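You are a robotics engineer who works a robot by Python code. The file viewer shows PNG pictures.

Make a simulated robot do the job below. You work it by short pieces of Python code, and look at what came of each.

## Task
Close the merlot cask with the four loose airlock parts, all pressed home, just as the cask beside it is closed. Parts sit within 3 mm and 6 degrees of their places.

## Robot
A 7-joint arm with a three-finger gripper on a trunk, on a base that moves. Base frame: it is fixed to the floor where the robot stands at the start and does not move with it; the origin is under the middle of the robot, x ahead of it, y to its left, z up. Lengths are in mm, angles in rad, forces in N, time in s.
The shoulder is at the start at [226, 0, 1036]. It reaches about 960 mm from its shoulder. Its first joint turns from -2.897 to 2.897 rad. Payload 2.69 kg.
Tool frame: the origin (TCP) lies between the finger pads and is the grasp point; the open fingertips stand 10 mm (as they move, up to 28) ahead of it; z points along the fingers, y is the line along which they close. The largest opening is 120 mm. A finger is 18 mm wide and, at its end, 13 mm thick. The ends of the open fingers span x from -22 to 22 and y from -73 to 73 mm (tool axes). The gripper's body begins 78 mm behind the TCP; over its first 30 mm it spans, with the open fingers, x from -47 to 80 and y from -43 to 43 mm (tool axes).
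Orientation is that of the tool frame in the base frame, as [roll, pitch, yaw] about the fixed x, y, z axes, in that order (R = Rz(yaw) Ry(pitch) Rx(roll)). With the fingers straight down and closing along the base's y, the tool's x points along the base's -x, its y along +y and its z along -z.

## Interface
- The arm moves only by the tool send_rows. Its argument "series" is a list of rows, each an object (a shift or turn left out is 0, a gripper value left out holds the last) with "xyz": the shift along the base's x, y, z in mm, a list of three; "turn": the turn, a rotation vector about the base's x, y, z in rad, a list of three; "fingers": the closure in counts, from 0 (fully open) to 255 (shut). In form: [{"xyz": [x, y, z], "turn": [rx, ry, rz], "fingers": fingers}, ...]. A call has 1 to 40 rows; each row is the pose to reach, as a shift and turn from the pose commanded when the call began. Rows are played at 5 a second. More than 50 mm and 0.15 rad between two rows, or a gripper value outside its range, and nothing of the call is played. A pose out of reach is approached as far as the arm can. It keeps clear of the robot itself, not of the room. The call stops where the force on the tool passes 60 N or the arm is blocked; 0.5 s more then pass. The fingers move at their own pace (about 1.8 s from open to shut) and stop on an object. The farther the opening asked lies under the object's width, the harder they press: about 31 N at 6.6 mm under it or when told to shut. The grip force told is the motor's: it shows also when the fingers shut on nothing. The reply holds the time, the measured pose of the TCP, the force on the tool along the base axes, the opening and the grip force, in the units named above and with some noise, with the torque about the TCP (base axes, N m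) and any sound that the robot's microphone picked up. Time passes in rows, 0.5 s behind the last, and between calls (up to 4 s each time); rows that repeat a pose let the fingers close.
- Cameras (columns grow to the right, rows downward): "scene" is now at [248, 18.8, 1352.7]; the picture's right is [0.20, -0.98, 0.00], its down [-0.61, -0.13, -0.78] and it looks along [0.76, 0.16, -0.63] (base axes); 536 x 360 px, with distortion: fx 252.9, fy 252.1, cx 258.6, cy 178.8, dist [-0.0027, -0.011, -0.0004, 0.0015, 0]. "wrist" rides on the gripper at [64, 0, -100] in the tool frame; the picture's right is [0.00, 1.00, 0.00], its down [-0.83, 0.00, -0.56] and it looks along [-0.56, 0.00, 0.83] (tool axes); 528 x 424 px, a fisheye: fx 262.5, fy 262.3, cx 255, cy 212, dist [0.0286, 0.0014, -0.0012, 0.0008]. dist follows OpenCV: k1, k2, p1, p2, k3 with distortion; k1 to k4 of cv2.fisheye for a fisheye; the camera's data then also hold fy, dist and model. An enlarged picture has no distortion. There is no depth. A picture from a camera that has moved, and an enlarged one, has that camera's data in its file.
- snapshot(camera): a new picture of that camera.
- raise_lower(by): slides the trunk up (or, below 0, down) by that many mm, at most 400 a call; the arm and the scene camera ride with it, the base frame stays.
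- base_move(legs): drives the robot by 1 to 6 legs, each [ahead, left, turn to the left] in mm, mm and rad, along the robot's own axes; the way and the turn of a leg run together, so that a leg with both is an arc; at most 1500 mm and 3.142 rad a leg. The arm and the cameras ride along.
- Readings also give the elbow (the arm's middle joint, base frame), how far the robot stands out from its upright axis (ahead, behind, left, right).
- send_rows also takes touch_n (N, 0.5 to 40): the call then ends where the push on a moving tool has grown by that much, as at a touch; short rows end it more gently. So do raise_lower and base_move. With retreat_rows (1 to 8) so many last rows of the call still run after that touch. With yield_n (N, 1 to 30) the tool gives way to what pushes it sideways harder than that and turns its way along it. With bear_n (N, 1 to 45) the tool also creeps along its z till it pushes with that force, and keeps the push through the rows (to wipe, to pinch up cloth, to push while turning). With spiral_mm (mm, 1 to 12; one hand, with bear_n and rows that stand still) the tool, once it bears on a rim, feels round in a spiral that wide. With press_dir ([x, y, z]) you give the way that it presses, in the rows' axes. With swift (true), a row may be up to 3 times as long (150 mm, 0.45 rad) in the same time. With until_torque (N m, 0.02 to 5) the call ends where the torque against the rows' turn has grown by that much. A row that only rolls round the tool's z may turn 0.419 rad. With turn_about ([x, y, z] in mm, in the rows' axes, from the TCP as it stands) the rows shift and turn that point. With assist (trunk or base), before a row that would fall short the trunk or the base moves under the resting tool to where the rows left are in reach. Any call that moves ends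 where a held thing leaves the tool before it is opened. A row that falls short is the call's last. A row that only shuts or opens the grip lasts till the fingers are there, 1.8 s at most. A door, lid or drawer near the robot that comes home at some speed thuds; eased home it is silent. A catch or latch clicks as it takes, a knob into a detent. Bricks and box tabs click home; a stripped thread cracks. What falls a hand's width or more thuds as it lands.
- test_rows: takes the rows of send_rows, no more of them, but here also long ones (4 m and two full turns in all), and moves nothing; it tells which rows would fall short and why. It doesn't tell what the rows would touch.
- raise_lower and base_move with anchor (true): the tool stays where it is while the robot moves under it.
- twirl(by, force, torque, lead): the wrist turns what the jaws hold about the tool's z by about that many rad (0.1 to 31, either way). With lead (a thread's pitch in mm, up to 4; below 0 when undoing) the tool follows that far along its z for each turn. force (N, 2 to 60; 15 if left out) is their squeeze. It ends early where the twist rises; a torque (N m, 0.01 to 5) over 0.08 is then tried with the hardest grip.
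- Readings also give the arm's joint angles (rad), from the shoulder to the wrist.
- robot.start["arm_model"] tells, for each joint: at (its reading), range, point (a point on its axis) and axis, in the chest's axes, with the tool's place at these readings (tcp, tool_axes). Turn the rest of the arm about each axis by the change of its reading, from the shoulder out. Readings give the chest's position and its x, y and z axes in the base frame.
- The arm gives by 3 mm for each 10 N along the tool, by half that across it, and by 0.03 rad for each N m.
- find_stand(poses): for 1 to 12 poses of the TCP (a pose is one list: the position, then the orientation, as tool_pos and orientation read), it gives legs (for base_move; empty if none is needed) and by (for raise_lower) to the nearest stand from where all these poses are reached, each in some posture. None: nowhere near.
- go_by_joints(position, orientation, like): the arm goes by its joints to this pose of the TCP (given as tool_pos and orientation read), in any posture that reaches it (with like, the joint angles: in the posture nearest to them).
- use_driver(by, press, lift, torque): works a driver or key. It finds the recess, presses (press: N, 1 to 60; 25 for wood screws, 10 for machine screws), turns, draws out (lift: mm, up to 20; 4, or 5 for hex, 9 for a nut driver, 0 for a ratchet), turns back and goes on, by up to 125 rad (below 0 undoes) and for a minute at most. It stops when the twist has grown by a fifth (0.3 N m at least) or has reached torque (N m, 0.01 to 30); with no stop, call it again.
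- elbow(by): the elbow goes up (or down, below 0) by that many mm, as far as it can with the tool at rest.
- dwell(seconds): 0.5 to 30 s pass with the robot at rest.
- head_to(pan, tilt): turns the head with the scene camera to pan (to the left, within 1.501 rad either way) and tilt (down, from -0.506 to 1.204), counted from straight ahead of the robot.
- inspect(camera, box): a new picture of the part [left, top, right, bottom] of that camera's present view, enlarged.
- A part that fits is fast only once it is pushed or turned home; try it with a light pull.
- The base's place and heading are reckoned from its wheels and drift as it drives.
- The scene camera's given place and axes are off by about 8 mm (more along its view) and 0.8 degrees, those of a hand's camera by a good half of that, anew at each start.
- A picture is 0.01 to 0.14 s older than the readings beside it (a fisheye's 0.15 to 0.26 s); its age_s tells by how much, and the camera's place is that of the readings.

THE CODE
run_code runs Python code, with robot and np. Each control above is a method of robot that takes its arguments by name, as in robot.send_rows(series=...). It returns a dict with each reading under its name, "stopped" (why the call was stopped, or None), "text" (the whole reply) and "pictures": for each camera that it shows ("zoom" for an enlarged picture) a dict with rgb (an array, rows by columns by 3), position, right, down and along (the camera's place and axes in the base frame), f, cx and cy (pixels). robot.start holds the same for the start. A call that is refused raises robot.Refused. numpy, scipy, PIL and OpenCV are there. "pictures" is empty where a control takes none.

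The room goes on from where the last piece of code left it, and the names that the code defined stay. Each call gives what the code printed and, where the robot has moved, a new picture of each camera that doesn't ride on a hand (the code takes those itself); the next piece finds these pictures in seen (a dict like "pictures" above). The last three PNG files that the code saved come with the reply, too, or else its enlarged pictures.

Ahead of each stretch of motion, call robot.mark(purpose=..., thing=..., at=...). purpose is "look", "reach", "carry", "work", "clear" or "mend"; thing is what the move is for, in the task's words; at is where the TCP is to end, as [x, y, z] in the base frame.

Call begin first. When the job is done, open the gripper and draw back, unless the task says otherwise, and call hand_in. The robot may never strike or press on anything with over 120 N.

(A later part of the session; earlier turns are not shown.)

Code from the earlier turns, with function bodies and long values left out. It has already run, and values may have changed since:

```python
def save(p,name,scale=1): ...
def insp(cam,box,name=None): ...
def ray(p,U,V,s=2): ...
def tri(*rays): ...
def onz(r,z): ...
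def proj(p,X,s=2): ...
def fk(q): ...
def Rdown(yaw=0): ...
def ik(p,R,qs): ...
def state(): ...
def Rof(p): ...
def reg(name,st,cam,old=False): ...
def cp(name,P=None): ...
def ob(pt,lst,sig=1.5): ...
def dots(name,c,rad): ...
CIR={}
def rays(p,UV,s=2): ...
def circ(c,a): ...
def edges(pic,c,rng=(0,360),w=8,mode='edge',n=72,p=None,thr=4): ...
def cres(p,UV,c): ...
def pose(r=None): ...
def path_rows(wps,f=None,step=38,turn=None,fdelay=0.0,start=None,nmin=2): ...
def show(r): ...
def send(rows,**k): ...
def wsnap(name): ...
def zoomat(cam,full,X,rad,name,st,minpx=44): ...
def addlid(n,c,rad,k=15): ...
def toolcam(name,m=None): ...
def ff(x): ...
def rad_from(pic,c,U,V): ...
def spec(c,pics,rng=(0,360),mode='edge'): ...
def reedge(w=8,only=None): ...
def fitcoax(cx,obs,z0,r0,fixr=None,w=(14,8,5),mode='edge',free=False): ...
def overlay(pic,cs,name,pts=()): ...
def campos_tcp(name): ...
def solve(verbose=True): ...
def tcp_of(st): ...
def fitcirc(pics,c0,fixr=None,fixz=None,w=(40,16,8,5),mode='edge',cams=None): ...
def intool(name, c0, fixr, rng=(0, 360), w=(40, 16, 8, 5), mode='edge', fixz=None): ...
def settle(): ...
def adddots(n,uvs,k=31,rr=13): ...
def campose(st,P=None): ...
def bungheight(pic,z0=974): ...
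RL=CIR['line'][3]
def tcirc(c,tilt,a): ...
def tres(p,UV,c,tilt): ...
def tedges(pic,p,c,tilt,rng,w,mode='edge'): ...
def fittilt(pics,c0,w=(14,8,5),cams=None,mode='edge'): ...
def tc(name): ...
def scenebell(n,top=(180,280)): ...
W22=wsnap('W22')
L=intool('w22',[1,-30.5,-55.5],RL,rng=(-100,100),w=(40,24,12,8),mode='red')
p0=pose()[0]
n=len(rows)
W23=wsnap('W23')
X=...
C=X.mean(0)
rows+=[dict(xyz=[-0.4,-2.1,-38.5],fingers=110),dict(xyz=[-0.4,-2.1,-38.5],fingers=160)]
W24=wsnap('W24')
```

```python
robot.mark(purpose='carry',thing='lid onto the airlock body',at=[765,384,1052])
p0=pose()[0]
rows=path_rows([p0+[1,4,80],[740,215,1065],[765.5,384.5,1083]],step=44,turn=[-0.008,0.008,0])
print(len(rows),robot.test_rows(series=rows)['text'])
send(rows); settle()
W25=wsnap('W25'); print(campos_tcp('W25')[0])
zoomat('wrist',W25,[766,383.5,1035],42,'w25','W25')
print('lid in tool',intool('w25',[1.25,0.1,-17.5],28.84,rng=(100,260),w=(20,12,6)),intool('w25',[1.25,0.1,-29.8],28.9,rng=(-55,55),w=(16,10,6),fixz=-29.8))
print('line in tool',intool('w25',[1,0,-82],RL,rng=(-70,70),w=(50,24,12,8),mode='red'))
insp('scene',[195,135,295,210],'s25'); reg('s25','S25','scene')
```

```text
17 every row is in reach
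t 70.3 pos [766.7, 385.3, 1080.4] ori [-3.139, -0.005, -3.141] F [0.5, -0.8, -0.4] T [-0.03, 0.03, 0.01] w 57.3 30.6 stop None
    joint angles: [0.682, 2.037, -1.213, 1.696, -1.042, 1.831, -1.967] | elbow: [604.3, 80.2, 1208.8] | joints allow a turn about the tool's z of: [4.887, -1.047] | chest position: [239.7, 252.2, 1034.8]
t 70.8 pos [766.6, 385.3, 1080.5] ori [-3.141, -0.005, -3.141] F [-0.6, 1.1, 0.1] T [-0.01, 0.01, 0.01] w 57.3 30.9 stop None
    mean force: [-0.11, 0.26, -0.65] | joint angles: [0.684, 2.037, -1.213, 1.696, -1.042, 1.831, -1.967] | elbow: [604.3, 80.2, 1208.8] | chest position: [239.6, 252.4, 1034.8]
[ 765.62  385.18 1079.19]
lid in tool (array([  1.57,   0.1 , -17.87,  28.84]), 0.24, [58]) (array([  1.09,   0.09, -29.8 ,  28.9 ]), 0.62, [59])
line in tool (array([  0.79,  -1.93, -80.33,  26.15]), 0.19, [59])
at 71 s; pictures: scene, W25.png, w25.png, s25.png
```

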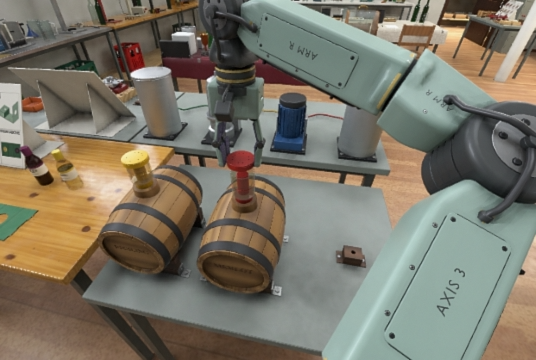

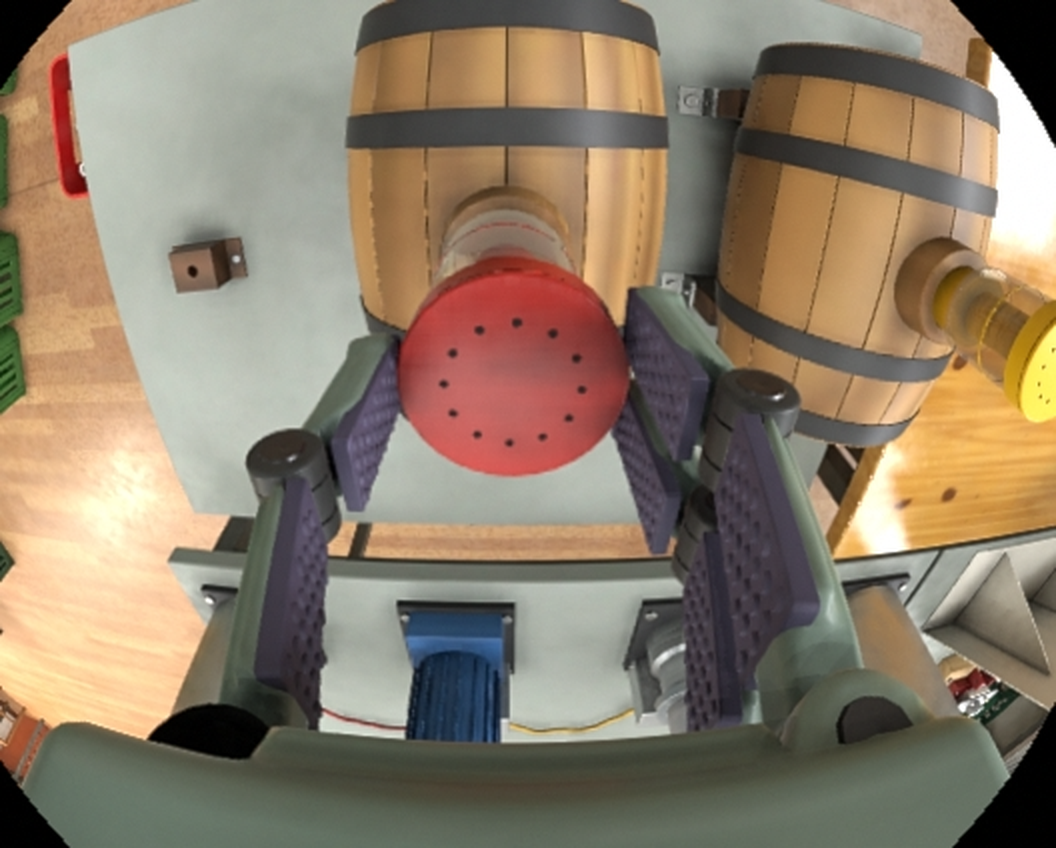

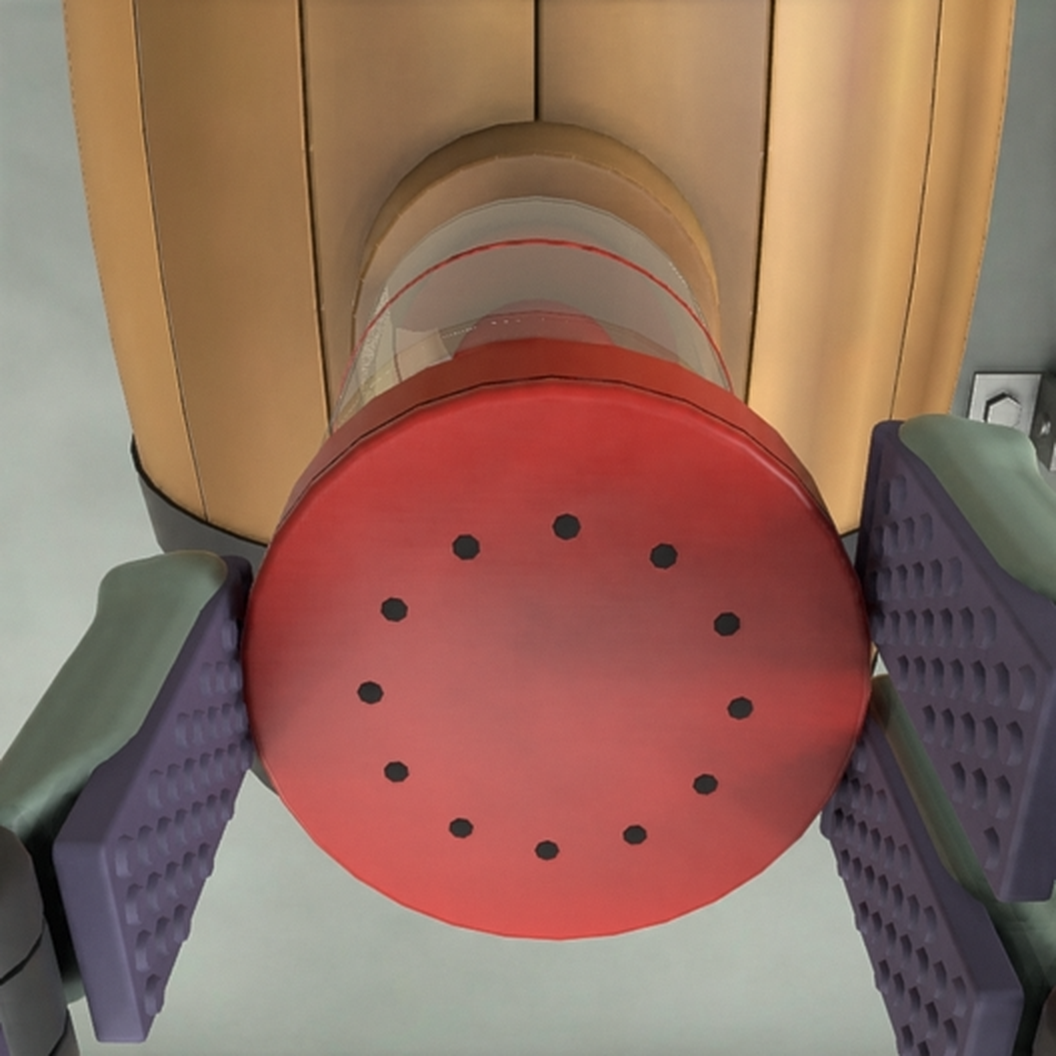

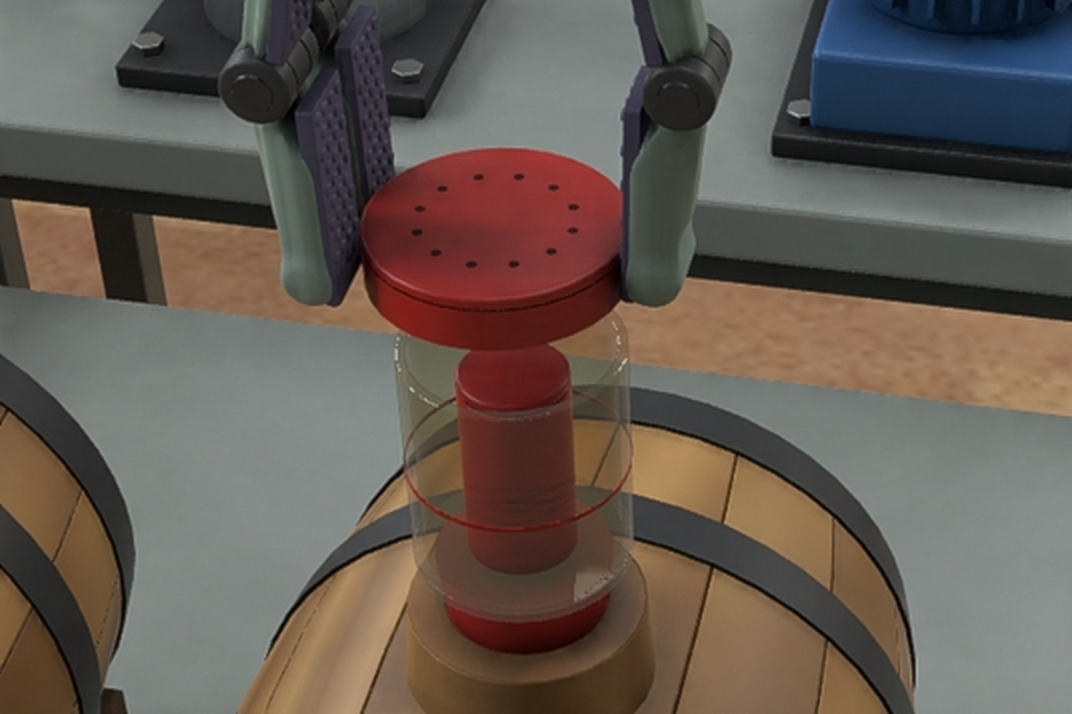

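```python
send([dict(xyz=[-0.2,-1.2,-4]),dict(xyz=[-0.3,-1.75,-10]),dict(xyz=[-0.3,-1.75,-14]),dict(xyz=[-0.3,-1.75,-16])]); settle()
W26=wsnap('W26'); print(campos_tcp('W26')[0])
zoomat('wrist',W26,[766,383.5,1025],40,'w26','W26')
print('lid in tool',intool('w26',[1.25,0.1,-17.5],28.84,rng=(100,260),w=(20,12,6)),intool('w26',[1.25,0.1,-29.8],28.9,rng=(-55,55),w=(16,10,6),fixz=-29.8))
print('line in tool',intool('w26',[1,0,-64.3],RL,rng=(-55,55),w=(30,24,12,8),mode='red'),intool('w26',[1,0,-64.3],RL,rng=(-55,55),w=(30,24,12,8),mode='red',fixz=-64.3))
insp('scene',[200,143,290,208],'s26'); reg('s26','S26','scene')
print('scene line',fitcirc([('s26',(0,360))],[765.9,383.5,1000.6,RL],fixr=RL,fixz=1000.6,mode='red',w=(16,8)))
print('scene lid bottom',fitcirc([('s26',(-65,65))],[766,383.8,1035,28.9],fixr=28.9,w=(24,12,6)),fitcirc([('s26',(-65,65))],[766,383.8,1035,28.9],fixr=28.9,fixz=1035.1,w=(24,12,6)))
```

```text
t 71.8 pos [765.4, 380.5, 1066.3] ori [-3.139, -0.005, -3.141] F [-0.6, -0.2, -0.6] T [0.0, 0.04, 0.0] w 57.3 30.8 stop None
    joint angles: [0.702, 2.014, -1.223, 1.737, -1.059, 1.81, -1.96] | elbow: [605.8, 72.0, 1200.1] | joints allow a turn about the tool's z of: [5.061, -1.047] | chest position: [239.7, 252.4, 1034.8]
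t 72.3 pos [765.3, 380.4, 1066.4] ori [-3.141, -0.005, -3.141] F [0.2, -0.2, -0.2] T [0.0, -0.03, -0.01] w 57.3 30.9 stop None
    mean force: [0.01, -0.23, -0.02] | joint angles: [0.702, 2.014, -1.223, 1.737, -1.059, 1.81, -1.96] | elbow: [605.8, 72.0, 1200.1] | chest position: [239.6, 252.3, 1034.8]
[ 765.12  381.29 1065.53]
lid in tool (array([  1.39,   0.07, -17.68,  28.84]), 0.28, [56]) (array([  1.13,   0.09, -29.8 ,  28.9 ]), 0.38, [57])
line in tool (array([  1.78,   1.91, -64.95,  26.15]), 0.18, [59]) (array([  1.64,   1.9 , -64.3 ,  26.15]), 0.2, [59])
scene line (array([ 765.85,  383.5 , 1000.6 ,   26.15]), 0.59, [40])
scene lid bottom (array([ 764.11,  381.5 , 1037.64,   28.9 ]), 0.19, [56]) (array([ 767.04,  382.36, 1035.1 ,   28.9 ]), 0.25, [57])
at 72 s; pictures: scene, W26.png, w26.png, s26.png
```

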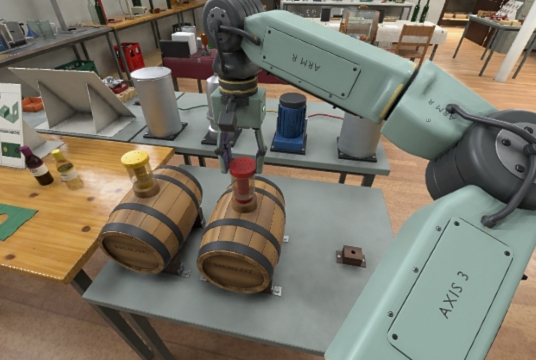

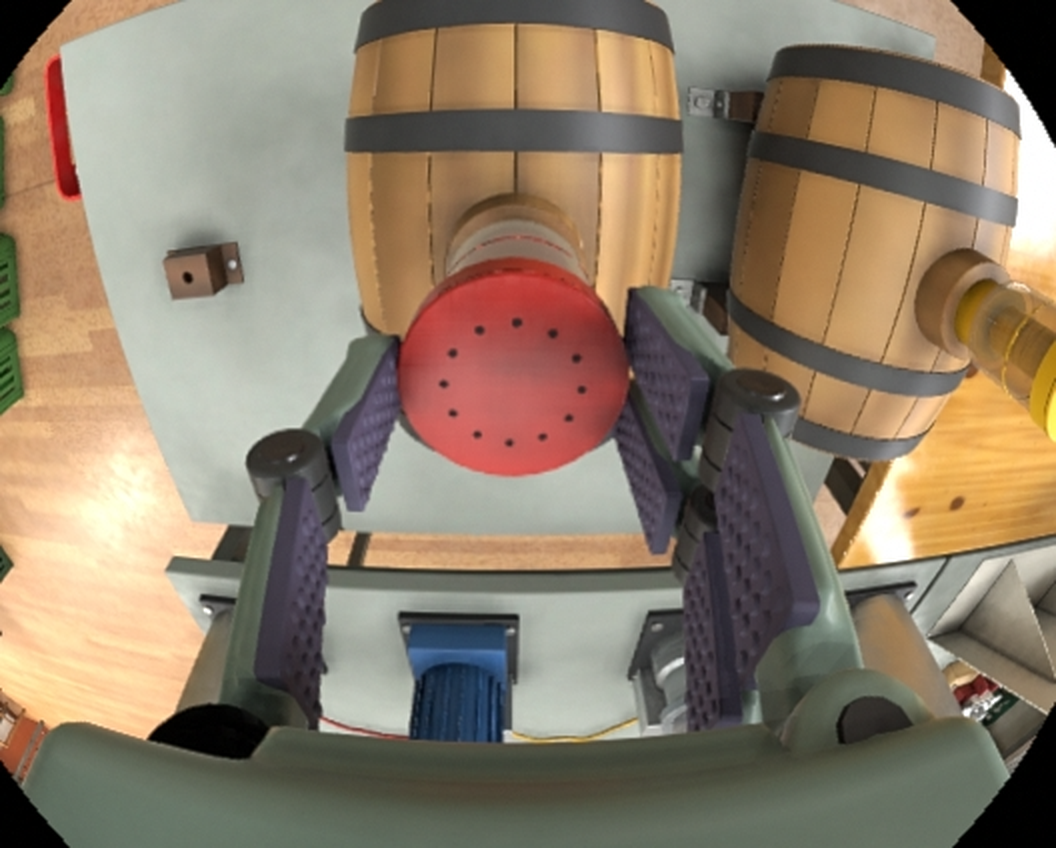

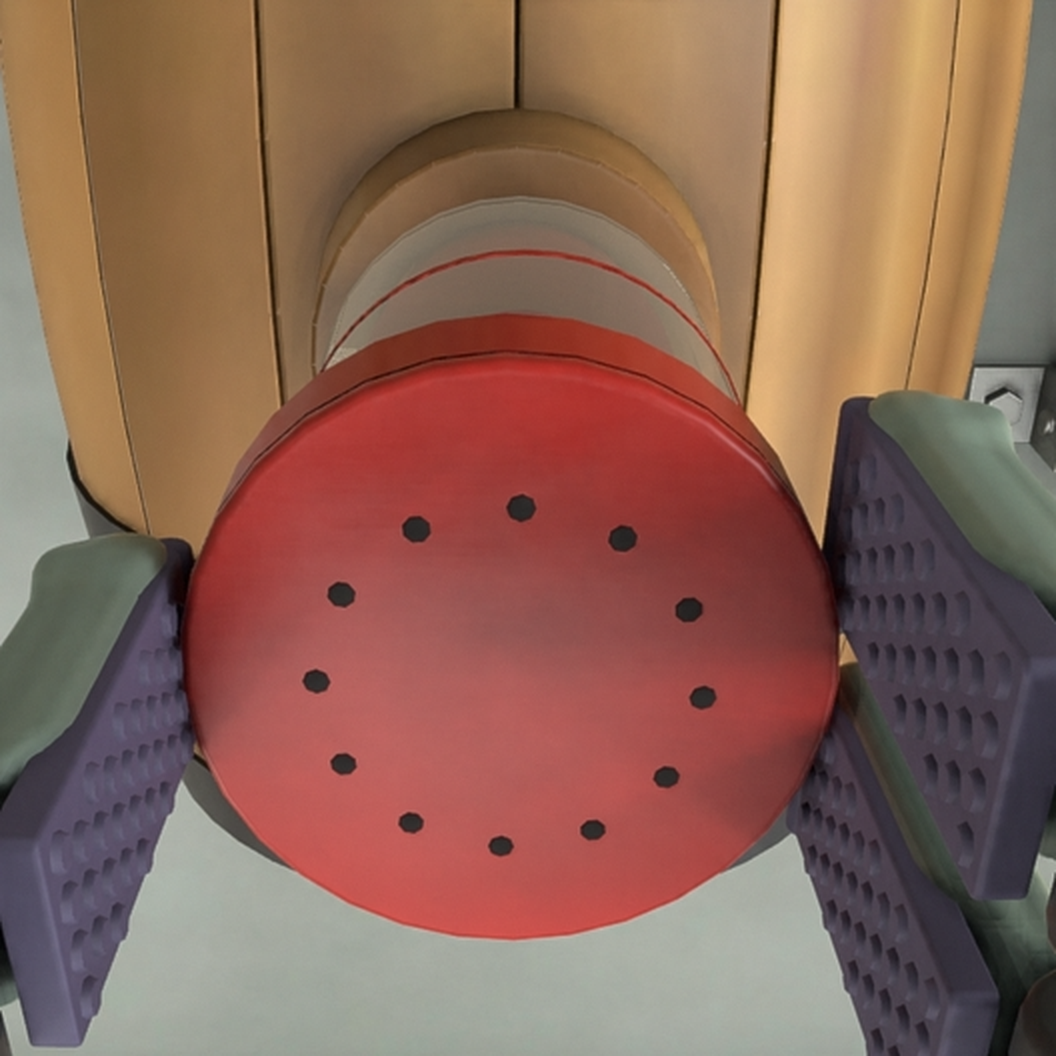

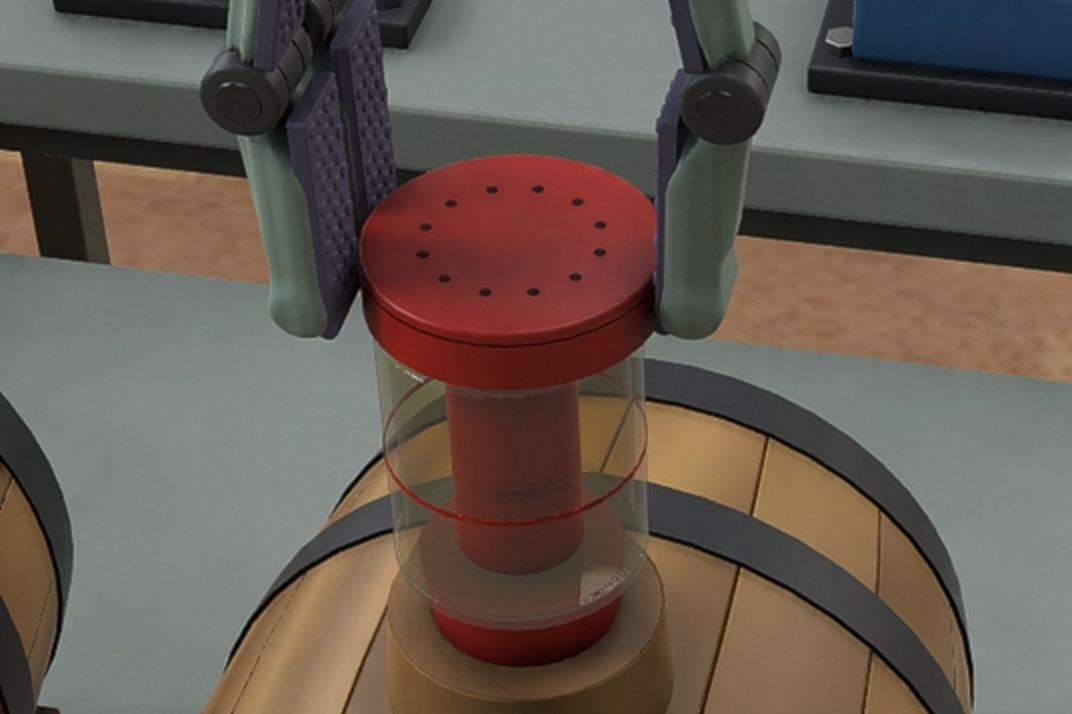

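```python
send([dict(xyz=[0.3,0.9,-0.5]),dict(xyz=[0.6,1.7,-1])]); settle()
def lidcheck(n,z):
    Wn=wsnap(n.upper()); print(campos_tcp(n.upper())[0])
    zoomat('wrist',Wn,[766,383.5,1025],40,n,n.upper())
    print('lid in tool',intool(n,[1.25,0.1,-17.5],28.84,rng=(100,260),w=(20,12,6)),intool(n,[1.25,0.1,-29.8],28.9,rng=(-55,55),w=(16,10,6),fixz=-29.8))
    print('line in tool',intool(n,[1,0,z],RL,rng=(-50,50),w=(30,24,12,8),mode='red'))
lidcheck('w27',-64)
```

```text
t 72.8 pos [765.6, 383.1, 1065.3] ori [-3.139, -0.005, -3.141] F [-0.4, 0.3, -0.8] T [-0.04, 0.0, 0.01] w 57.3 30.7 stop None
    joint angles: [0.698, 2.014, -1.227, 1.735, -1.061, 1.808, -1.96] | elbow: [609.0, 77.0, 1200.5] | joints allow a turn about the tool's z of: [5.061, -1.047] | chest position: [239.7, 252.4, 1034.8]
t 73.3 pos [765.5, 383.1, 1065.3] ori [-3.141, -0.005, -3.141] F [0.5, -0.5, -0.2] T [-0.01, -0.01, -0.01] w 57.3 30.9 stop None
    mean force: [-0.06, 0.02, -0.02] | joint angles: [0.698, 2.014, -1.227, 1.735, -1.061, 1.808, -1.96] | elbow: [608.2, 74.9, 1200.6] | chest position: [239.6, 252.4, 1034.8]
[ 764.69  381.75 1064.94]
lid in tool (array([  1.29,   0.08, -17.55,  28.84]), 0.32, [56]) (array([  1.13,   0.11, -29.8 ,  28.9 ]), 0.38, [57])
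line in tool (array([  1.08,   0.73, -64.34,  26.15]), 0.15, [60])
at 73 s; pictures: scene, W27.png, w27.png
```

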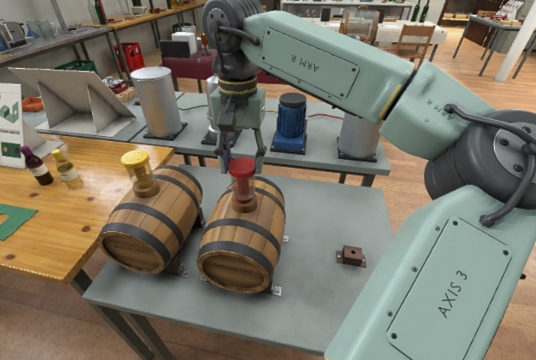

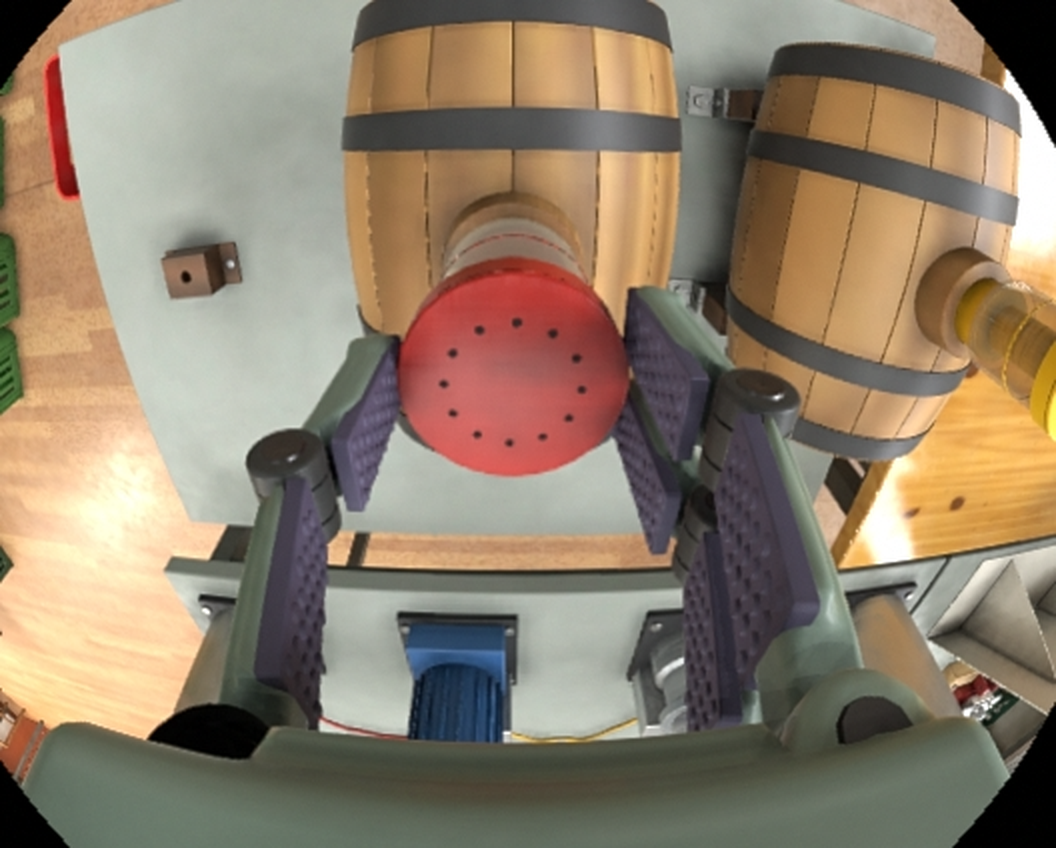

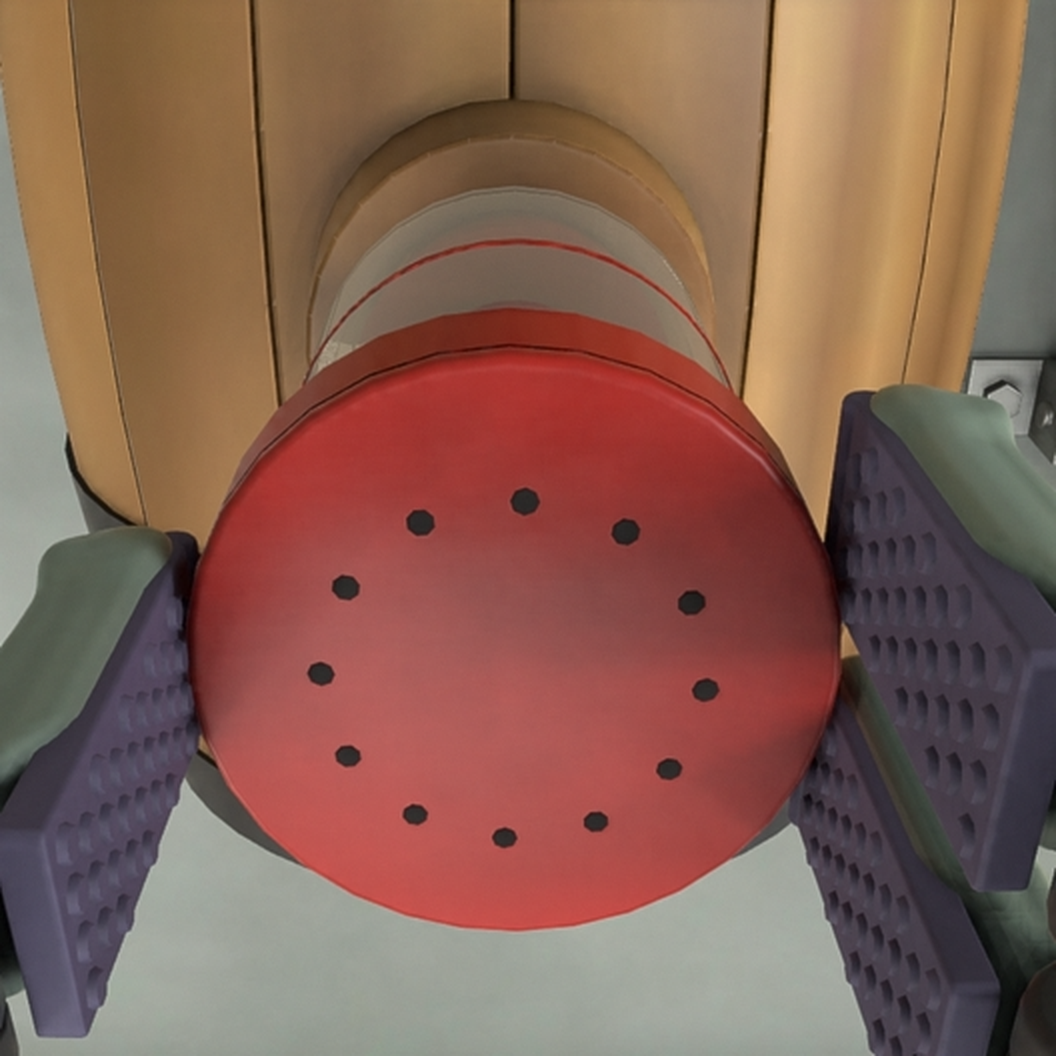

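```python
robot.mark(purpose='work',thing='press the lid home',at=[765,384,1052])
r=send([dict(xyz=[0.1,0.85,-d]) for d in (0.7,2,3.5,5,7,9,11,13,15,17)],touch_n=5)
lidcheck('w28',-64.3+(1065.3-r['tool_pos'][2]))
insp('scene',[200,148,290,213],'s28'); reg('s28','S28','scene')
```

```text
t 76.0 pos [766.5, 383.7, 1052.2] ori [-3.141, -0.005, -3.141] F [-0.2, 0.5, 1.5] T [0.01, -0.02, -0.05] w 57.3 31.0 stop stopped in row 10: the force on the tool changed by as much as was asked; the commanded pose now lies on the row's line, as far along as the tool got
    joint angles: [0.7, 1.995, -1.241, 1.759, -1.079, 1.789, -1.951] | elbow: [611.3, 70.8, 1194.7] | joints allow a turn about the tool's z of: [5.061, -1.047] | chest position: [239.6, 252.3, 1034.7] | stopped in row 10: the force on the tool changed by as much as was asked; the commanded pose now lies on the row's line, as far along as the tool got
[ 764.97  382.26 1051.06]
lid in tool (array([  5.25,   0.17, -20.41,  28.84]), 1.35, [42]) (array([  1.13,   0.1 , -29.8 ,  28.9 ]), 0.42, [54])
line in tool (array([  0.2 ,   0.15, -50.95,  26.15]), 0.12, [58])
at 76 s; pictures: scene, W28.png, w28.png, s28.png
```

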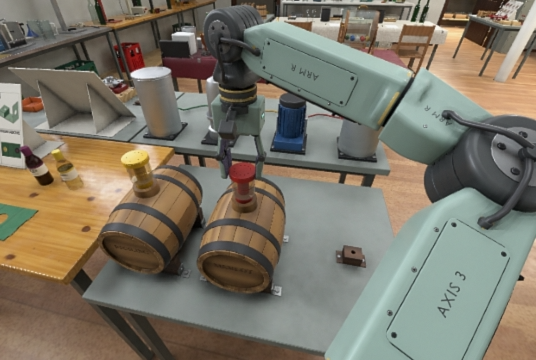

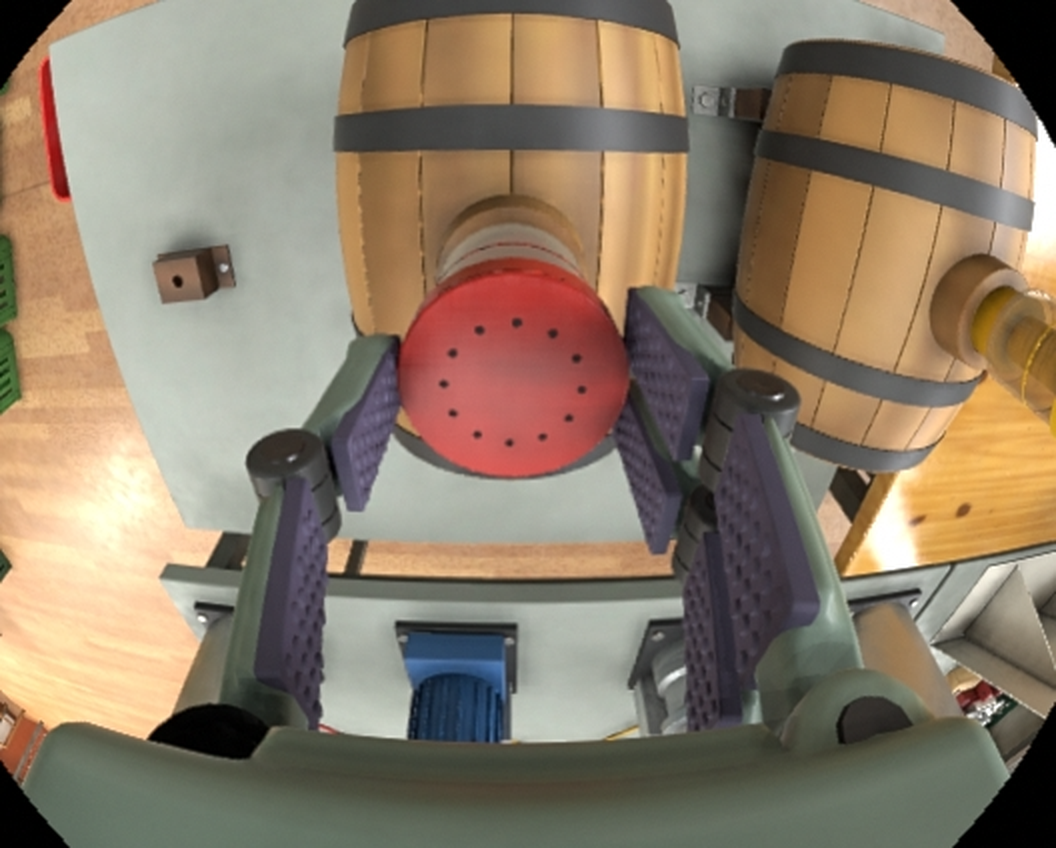

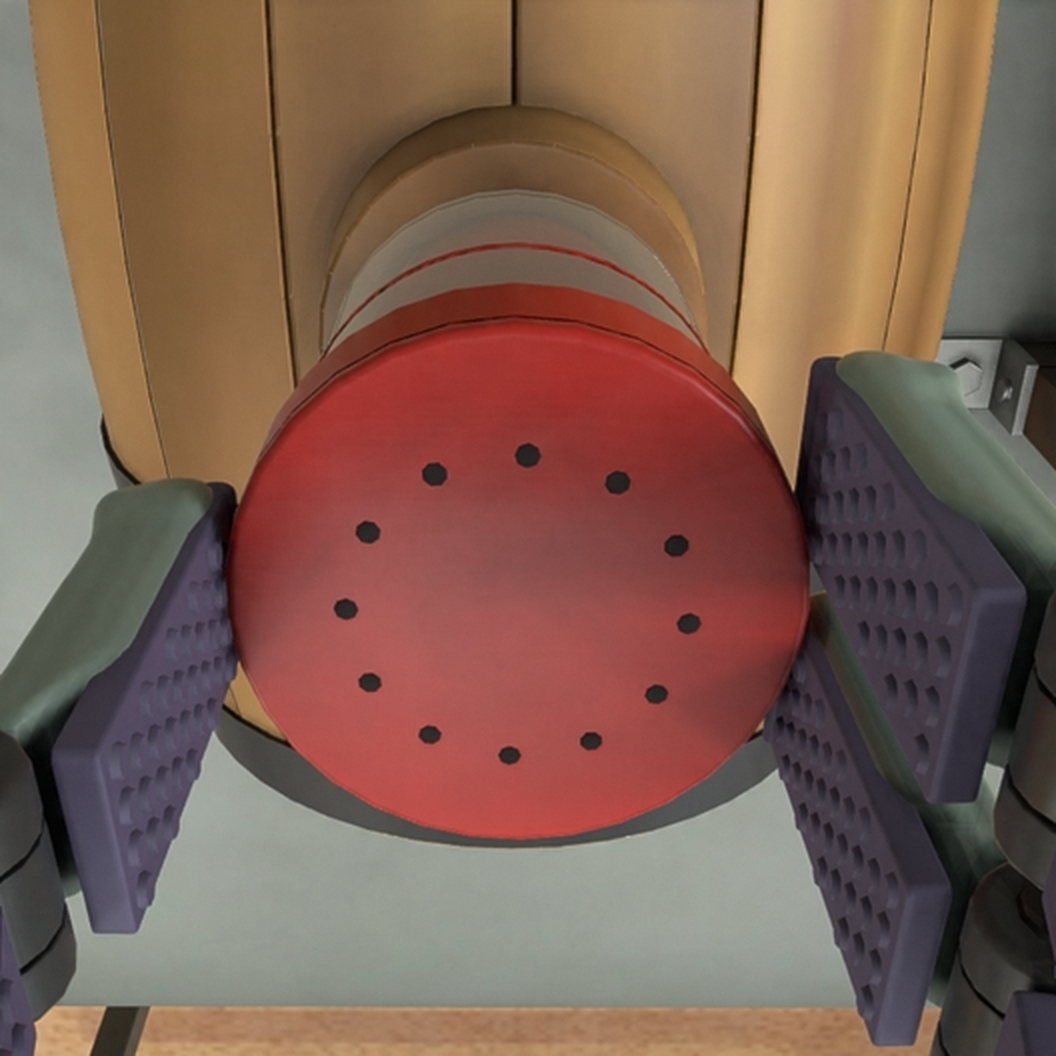

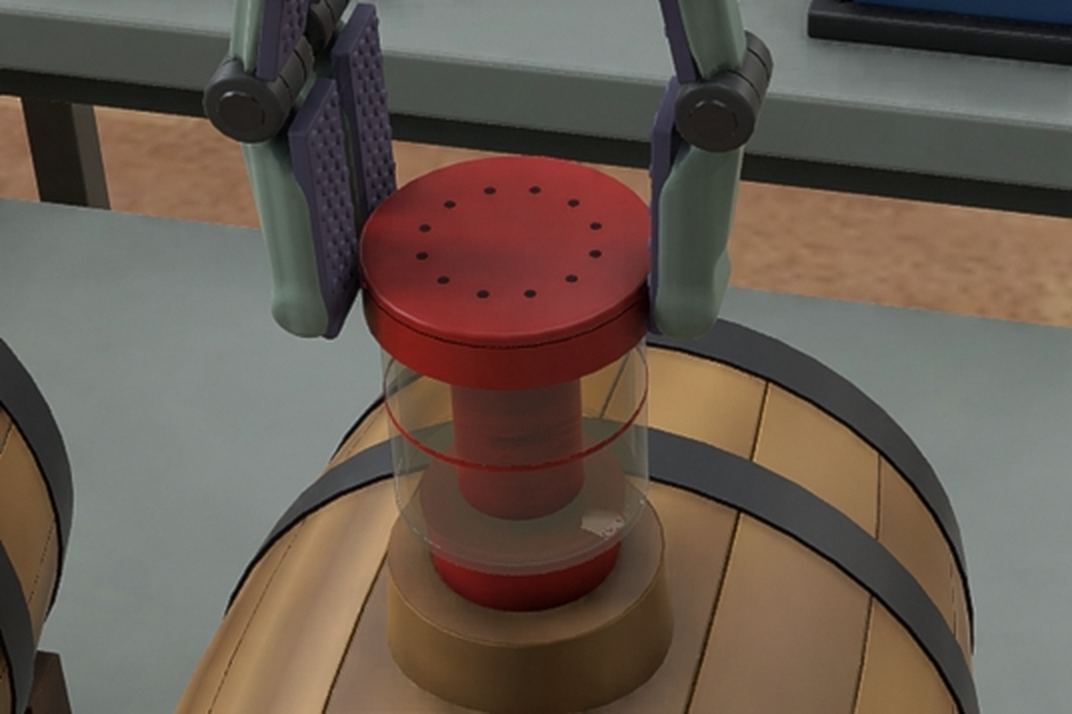

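```python
r=send([dict(xyz=[0,0,0])]*8,bear_n=22)
lidcheck('w29',-50.5)
insp('scene',[200,148,290,213],'s29'); reg('s29','S29','scene')
```

```text
t 77.9 pos [766.2, 383.2, 1050.8] ori [-3.139, 0.005, 3.141] F [1.3, -0.7, 22.9] T [-0.06, -0.08, 0.04] w 57.3 30.9 stop None
    mean force: [0.3, -1.21, 19.08] | joint angles: [0.703, 1.993, -1.241, 1.768, -1.086, 1.782, -1.946] | elbow: [609.3, 71.5, 1193.4] | joints allow a turn about the tool's z of: [5.061, -1.047] | chest position: [238.5, 252.3, 1035.4] | heard: snap
[ 765.03  383.44 1050.88]
lid in tool (array([  4.72,   0.05, -20.03,  28.84]), 2.24, [48]) (array([  1.14,   0.1 , -29.8 ,  28.9 ]), 0.51, [57])
line in tool (array([ -3.06,   0.83, -10.46,  26.15]), 0.46, [24])
at 78 s; pictures: scene, W29.png, w29.png, s29.png
```

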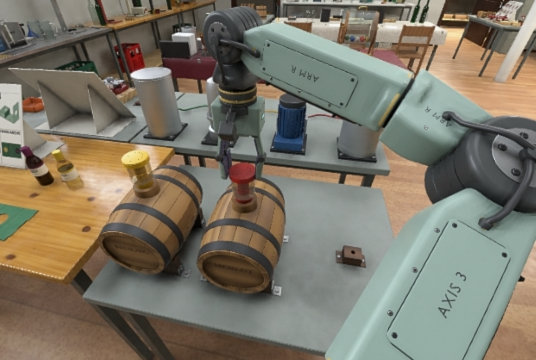

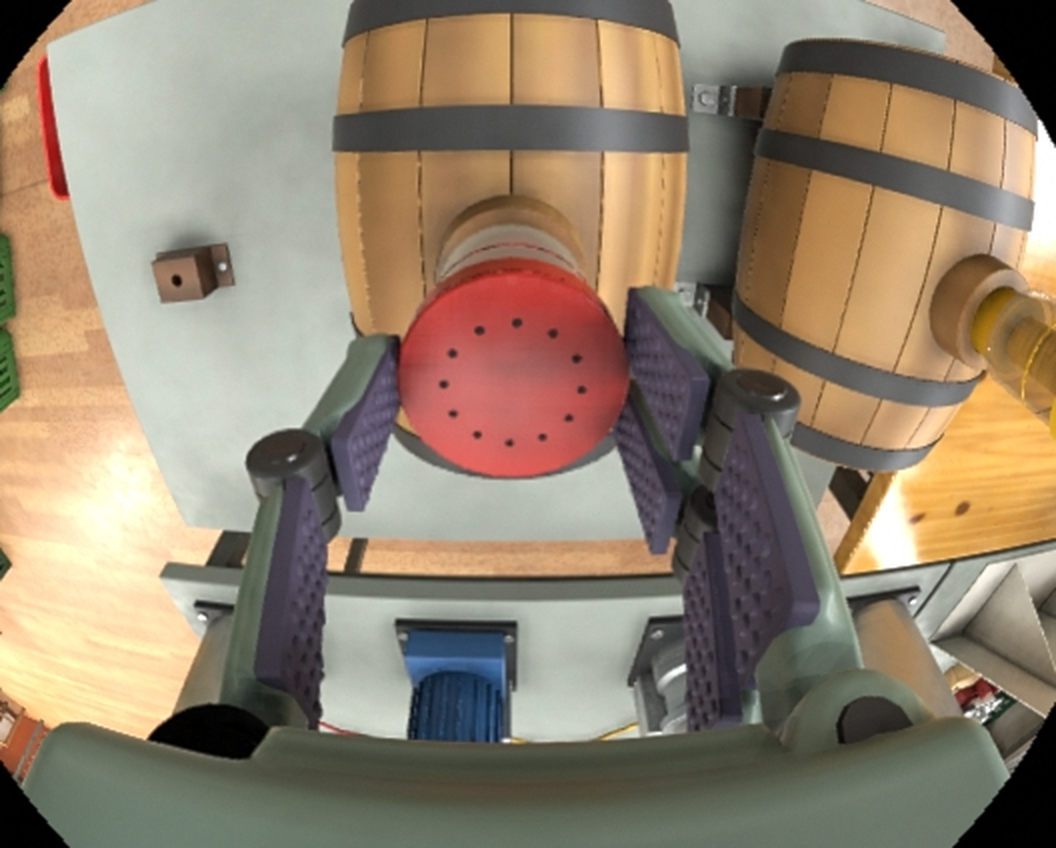

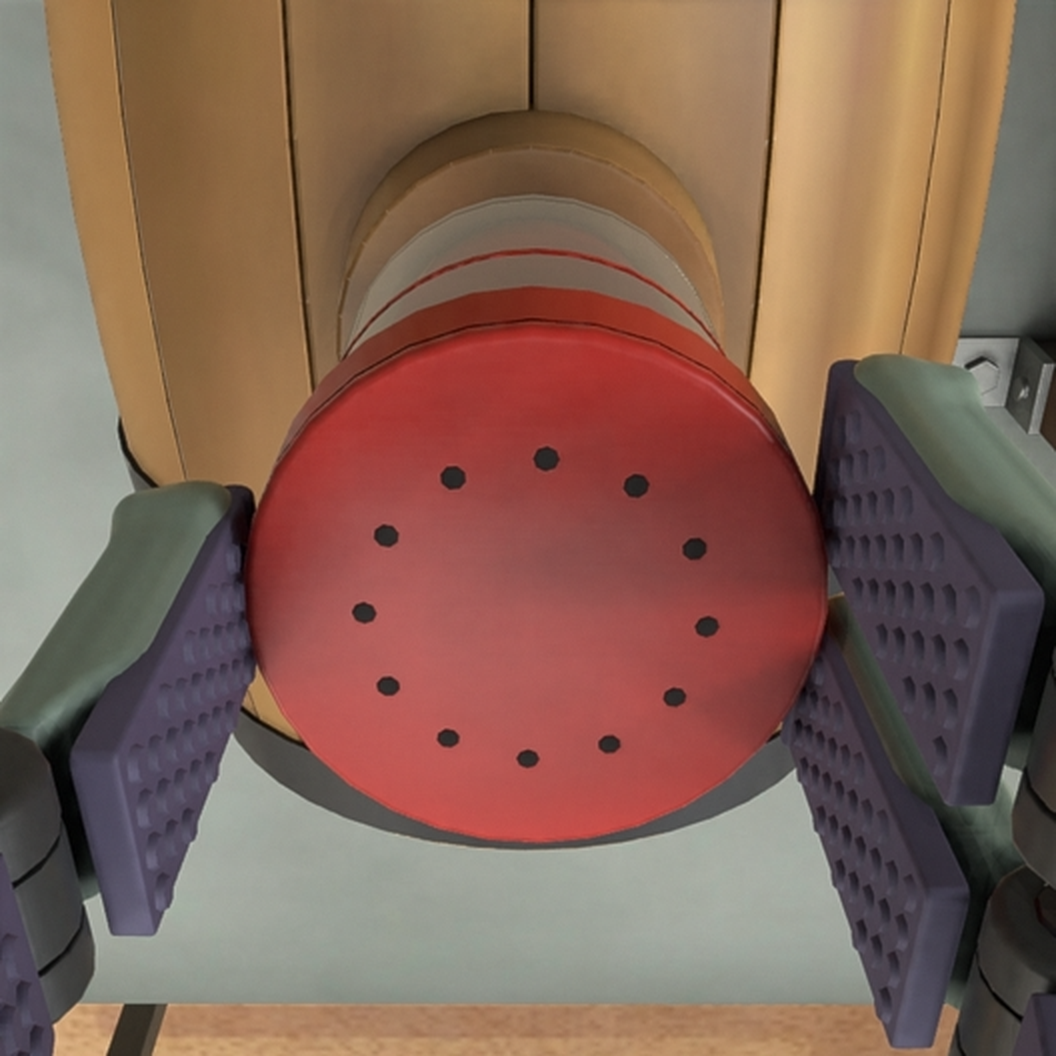

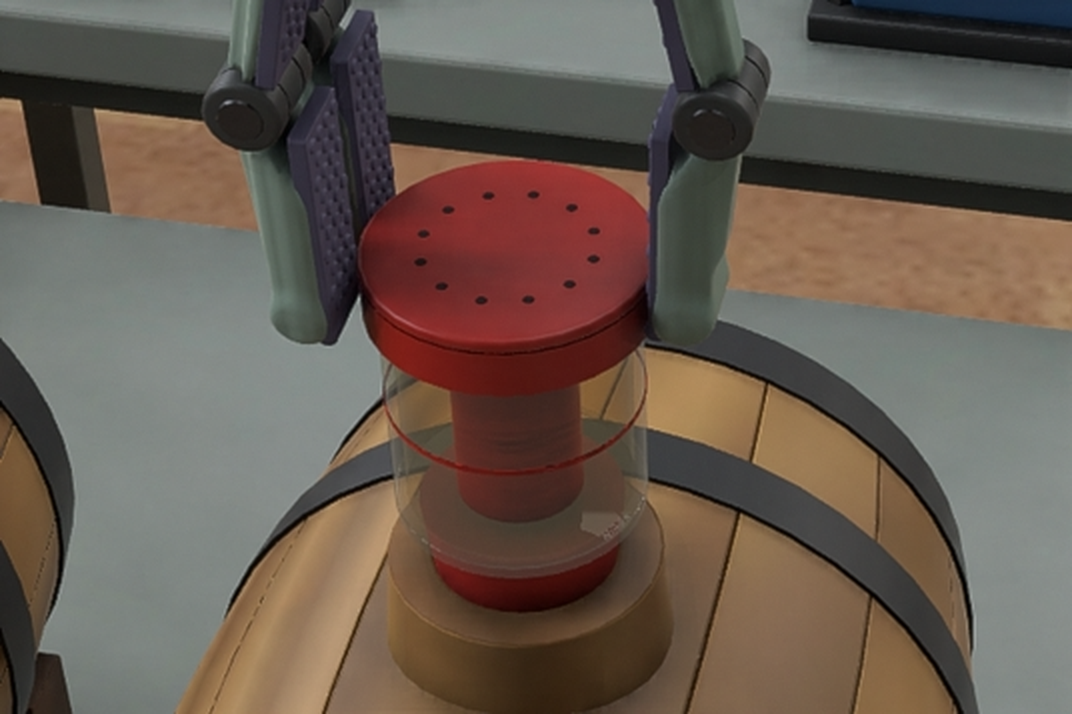

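```python
r=send([dict(xyz=[0,0,d]) for d in (4,8,10.5,12,12.3,12.3,12.3)])
```

```text
t 79.4 pos [767.8, 383.0, 1051.4] ori [-3.14, -0.009, 3.141] F [-1.5, 0.8, -6.5] T [0.05, 0.12, 0.01] w 57.3 30.7 stop None
    mean force: [-2.19, 0.03, -5.53] | joint angles: [0.698, 1.993, -1.241, 1.756, -1.077, 1.792, -1.951] | elbow: [611.7, 68.7, 1189.4] | joints allow a turn about the tool's z of: [5.061, -1.047] | chest position: [239.4, 252.8, 1033.7] | heard: pop
at 79 s; pictures: scene
```

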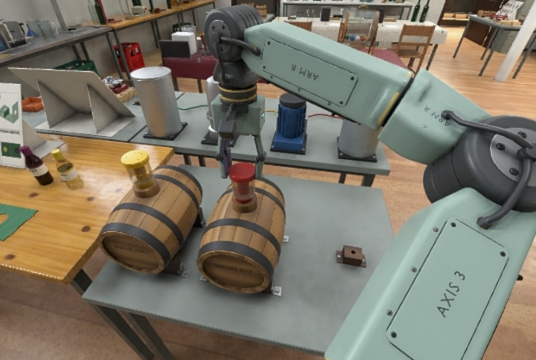

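```python
lidcheck('w30',-51)
insp('scene',[200,148,290,213],'s30'); reg('s30','S30','scene')
def stack(n):
    out={}
    col=fitcirc([(n,(-75,75))],CIR['holeO'],fixr=CIR['holeO'][3],fixz=CIR['holeO'][2],w=(14,8,5)); print(n,'collar',col[0],col[1])
    c=col[0][:2]
    print('  line z',fitcoax(c+[0.5,0.1],[(n,(-70,70))],1000.6,RL,fixr=RL,mode='red',w=(14,8))[0][2].round(2),
          'body bottom z',fitcoax(c+[0.2,-0.2],[(n,(-40,40))],971.6,25.9,fixr=25.9,w=(8,5))[0][2].round(2),
          'lid bottom z',fitcoax(c+[1,0.3],[(n,(-60,60))],1022,28.9,fixr=28.9,w=(14,8,5))[0][2].round(2),
          'bell bottom',fitcirc([(n,(-70,70))],[765.8,383.6,974.5,12.9],fixr=12.9,fixz=974.5,w=(16,8,5))[0])
for n in('s28','s29','s30'): stack(n)
```

```text
[ 766.08  382.53 1051.06]
lid in tool (array([  7.06,   0.03, -21.55,  28.84]), 1.32, [35]) (array([  1.15,   0.09, -29.8 ,  28.9 ]), 0.54, [56])
line in tool (array([  0.77,  -0.  , -49.95,  26.15]), 0.16, [53])
s28 collar [765.36 383.83 955.3   28.81] 0.52
  line z 1000.29 body bottom z 972.01 lid bottom z 1022.02 bell bottom [765.83 383.55 974.5   12.9 ]
s29 collar [765.35 383.82 955.3   28.81] 0.6
  line z 999.49 body bottom z 971.38 lid bottom z 1020.81 bell bottom [765.24 383.53 974.5   12.9 ]
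s30 collar [765.36 383.83 955.3   28.81] 0.42
  line z 1000.97 body bottom z 972.52 lid bottom z 1022.35 bell bottom [766.29 383.58 974.5   12.9 ]
at 79 s; pictures: W30.png, w30.png, s30.png
```

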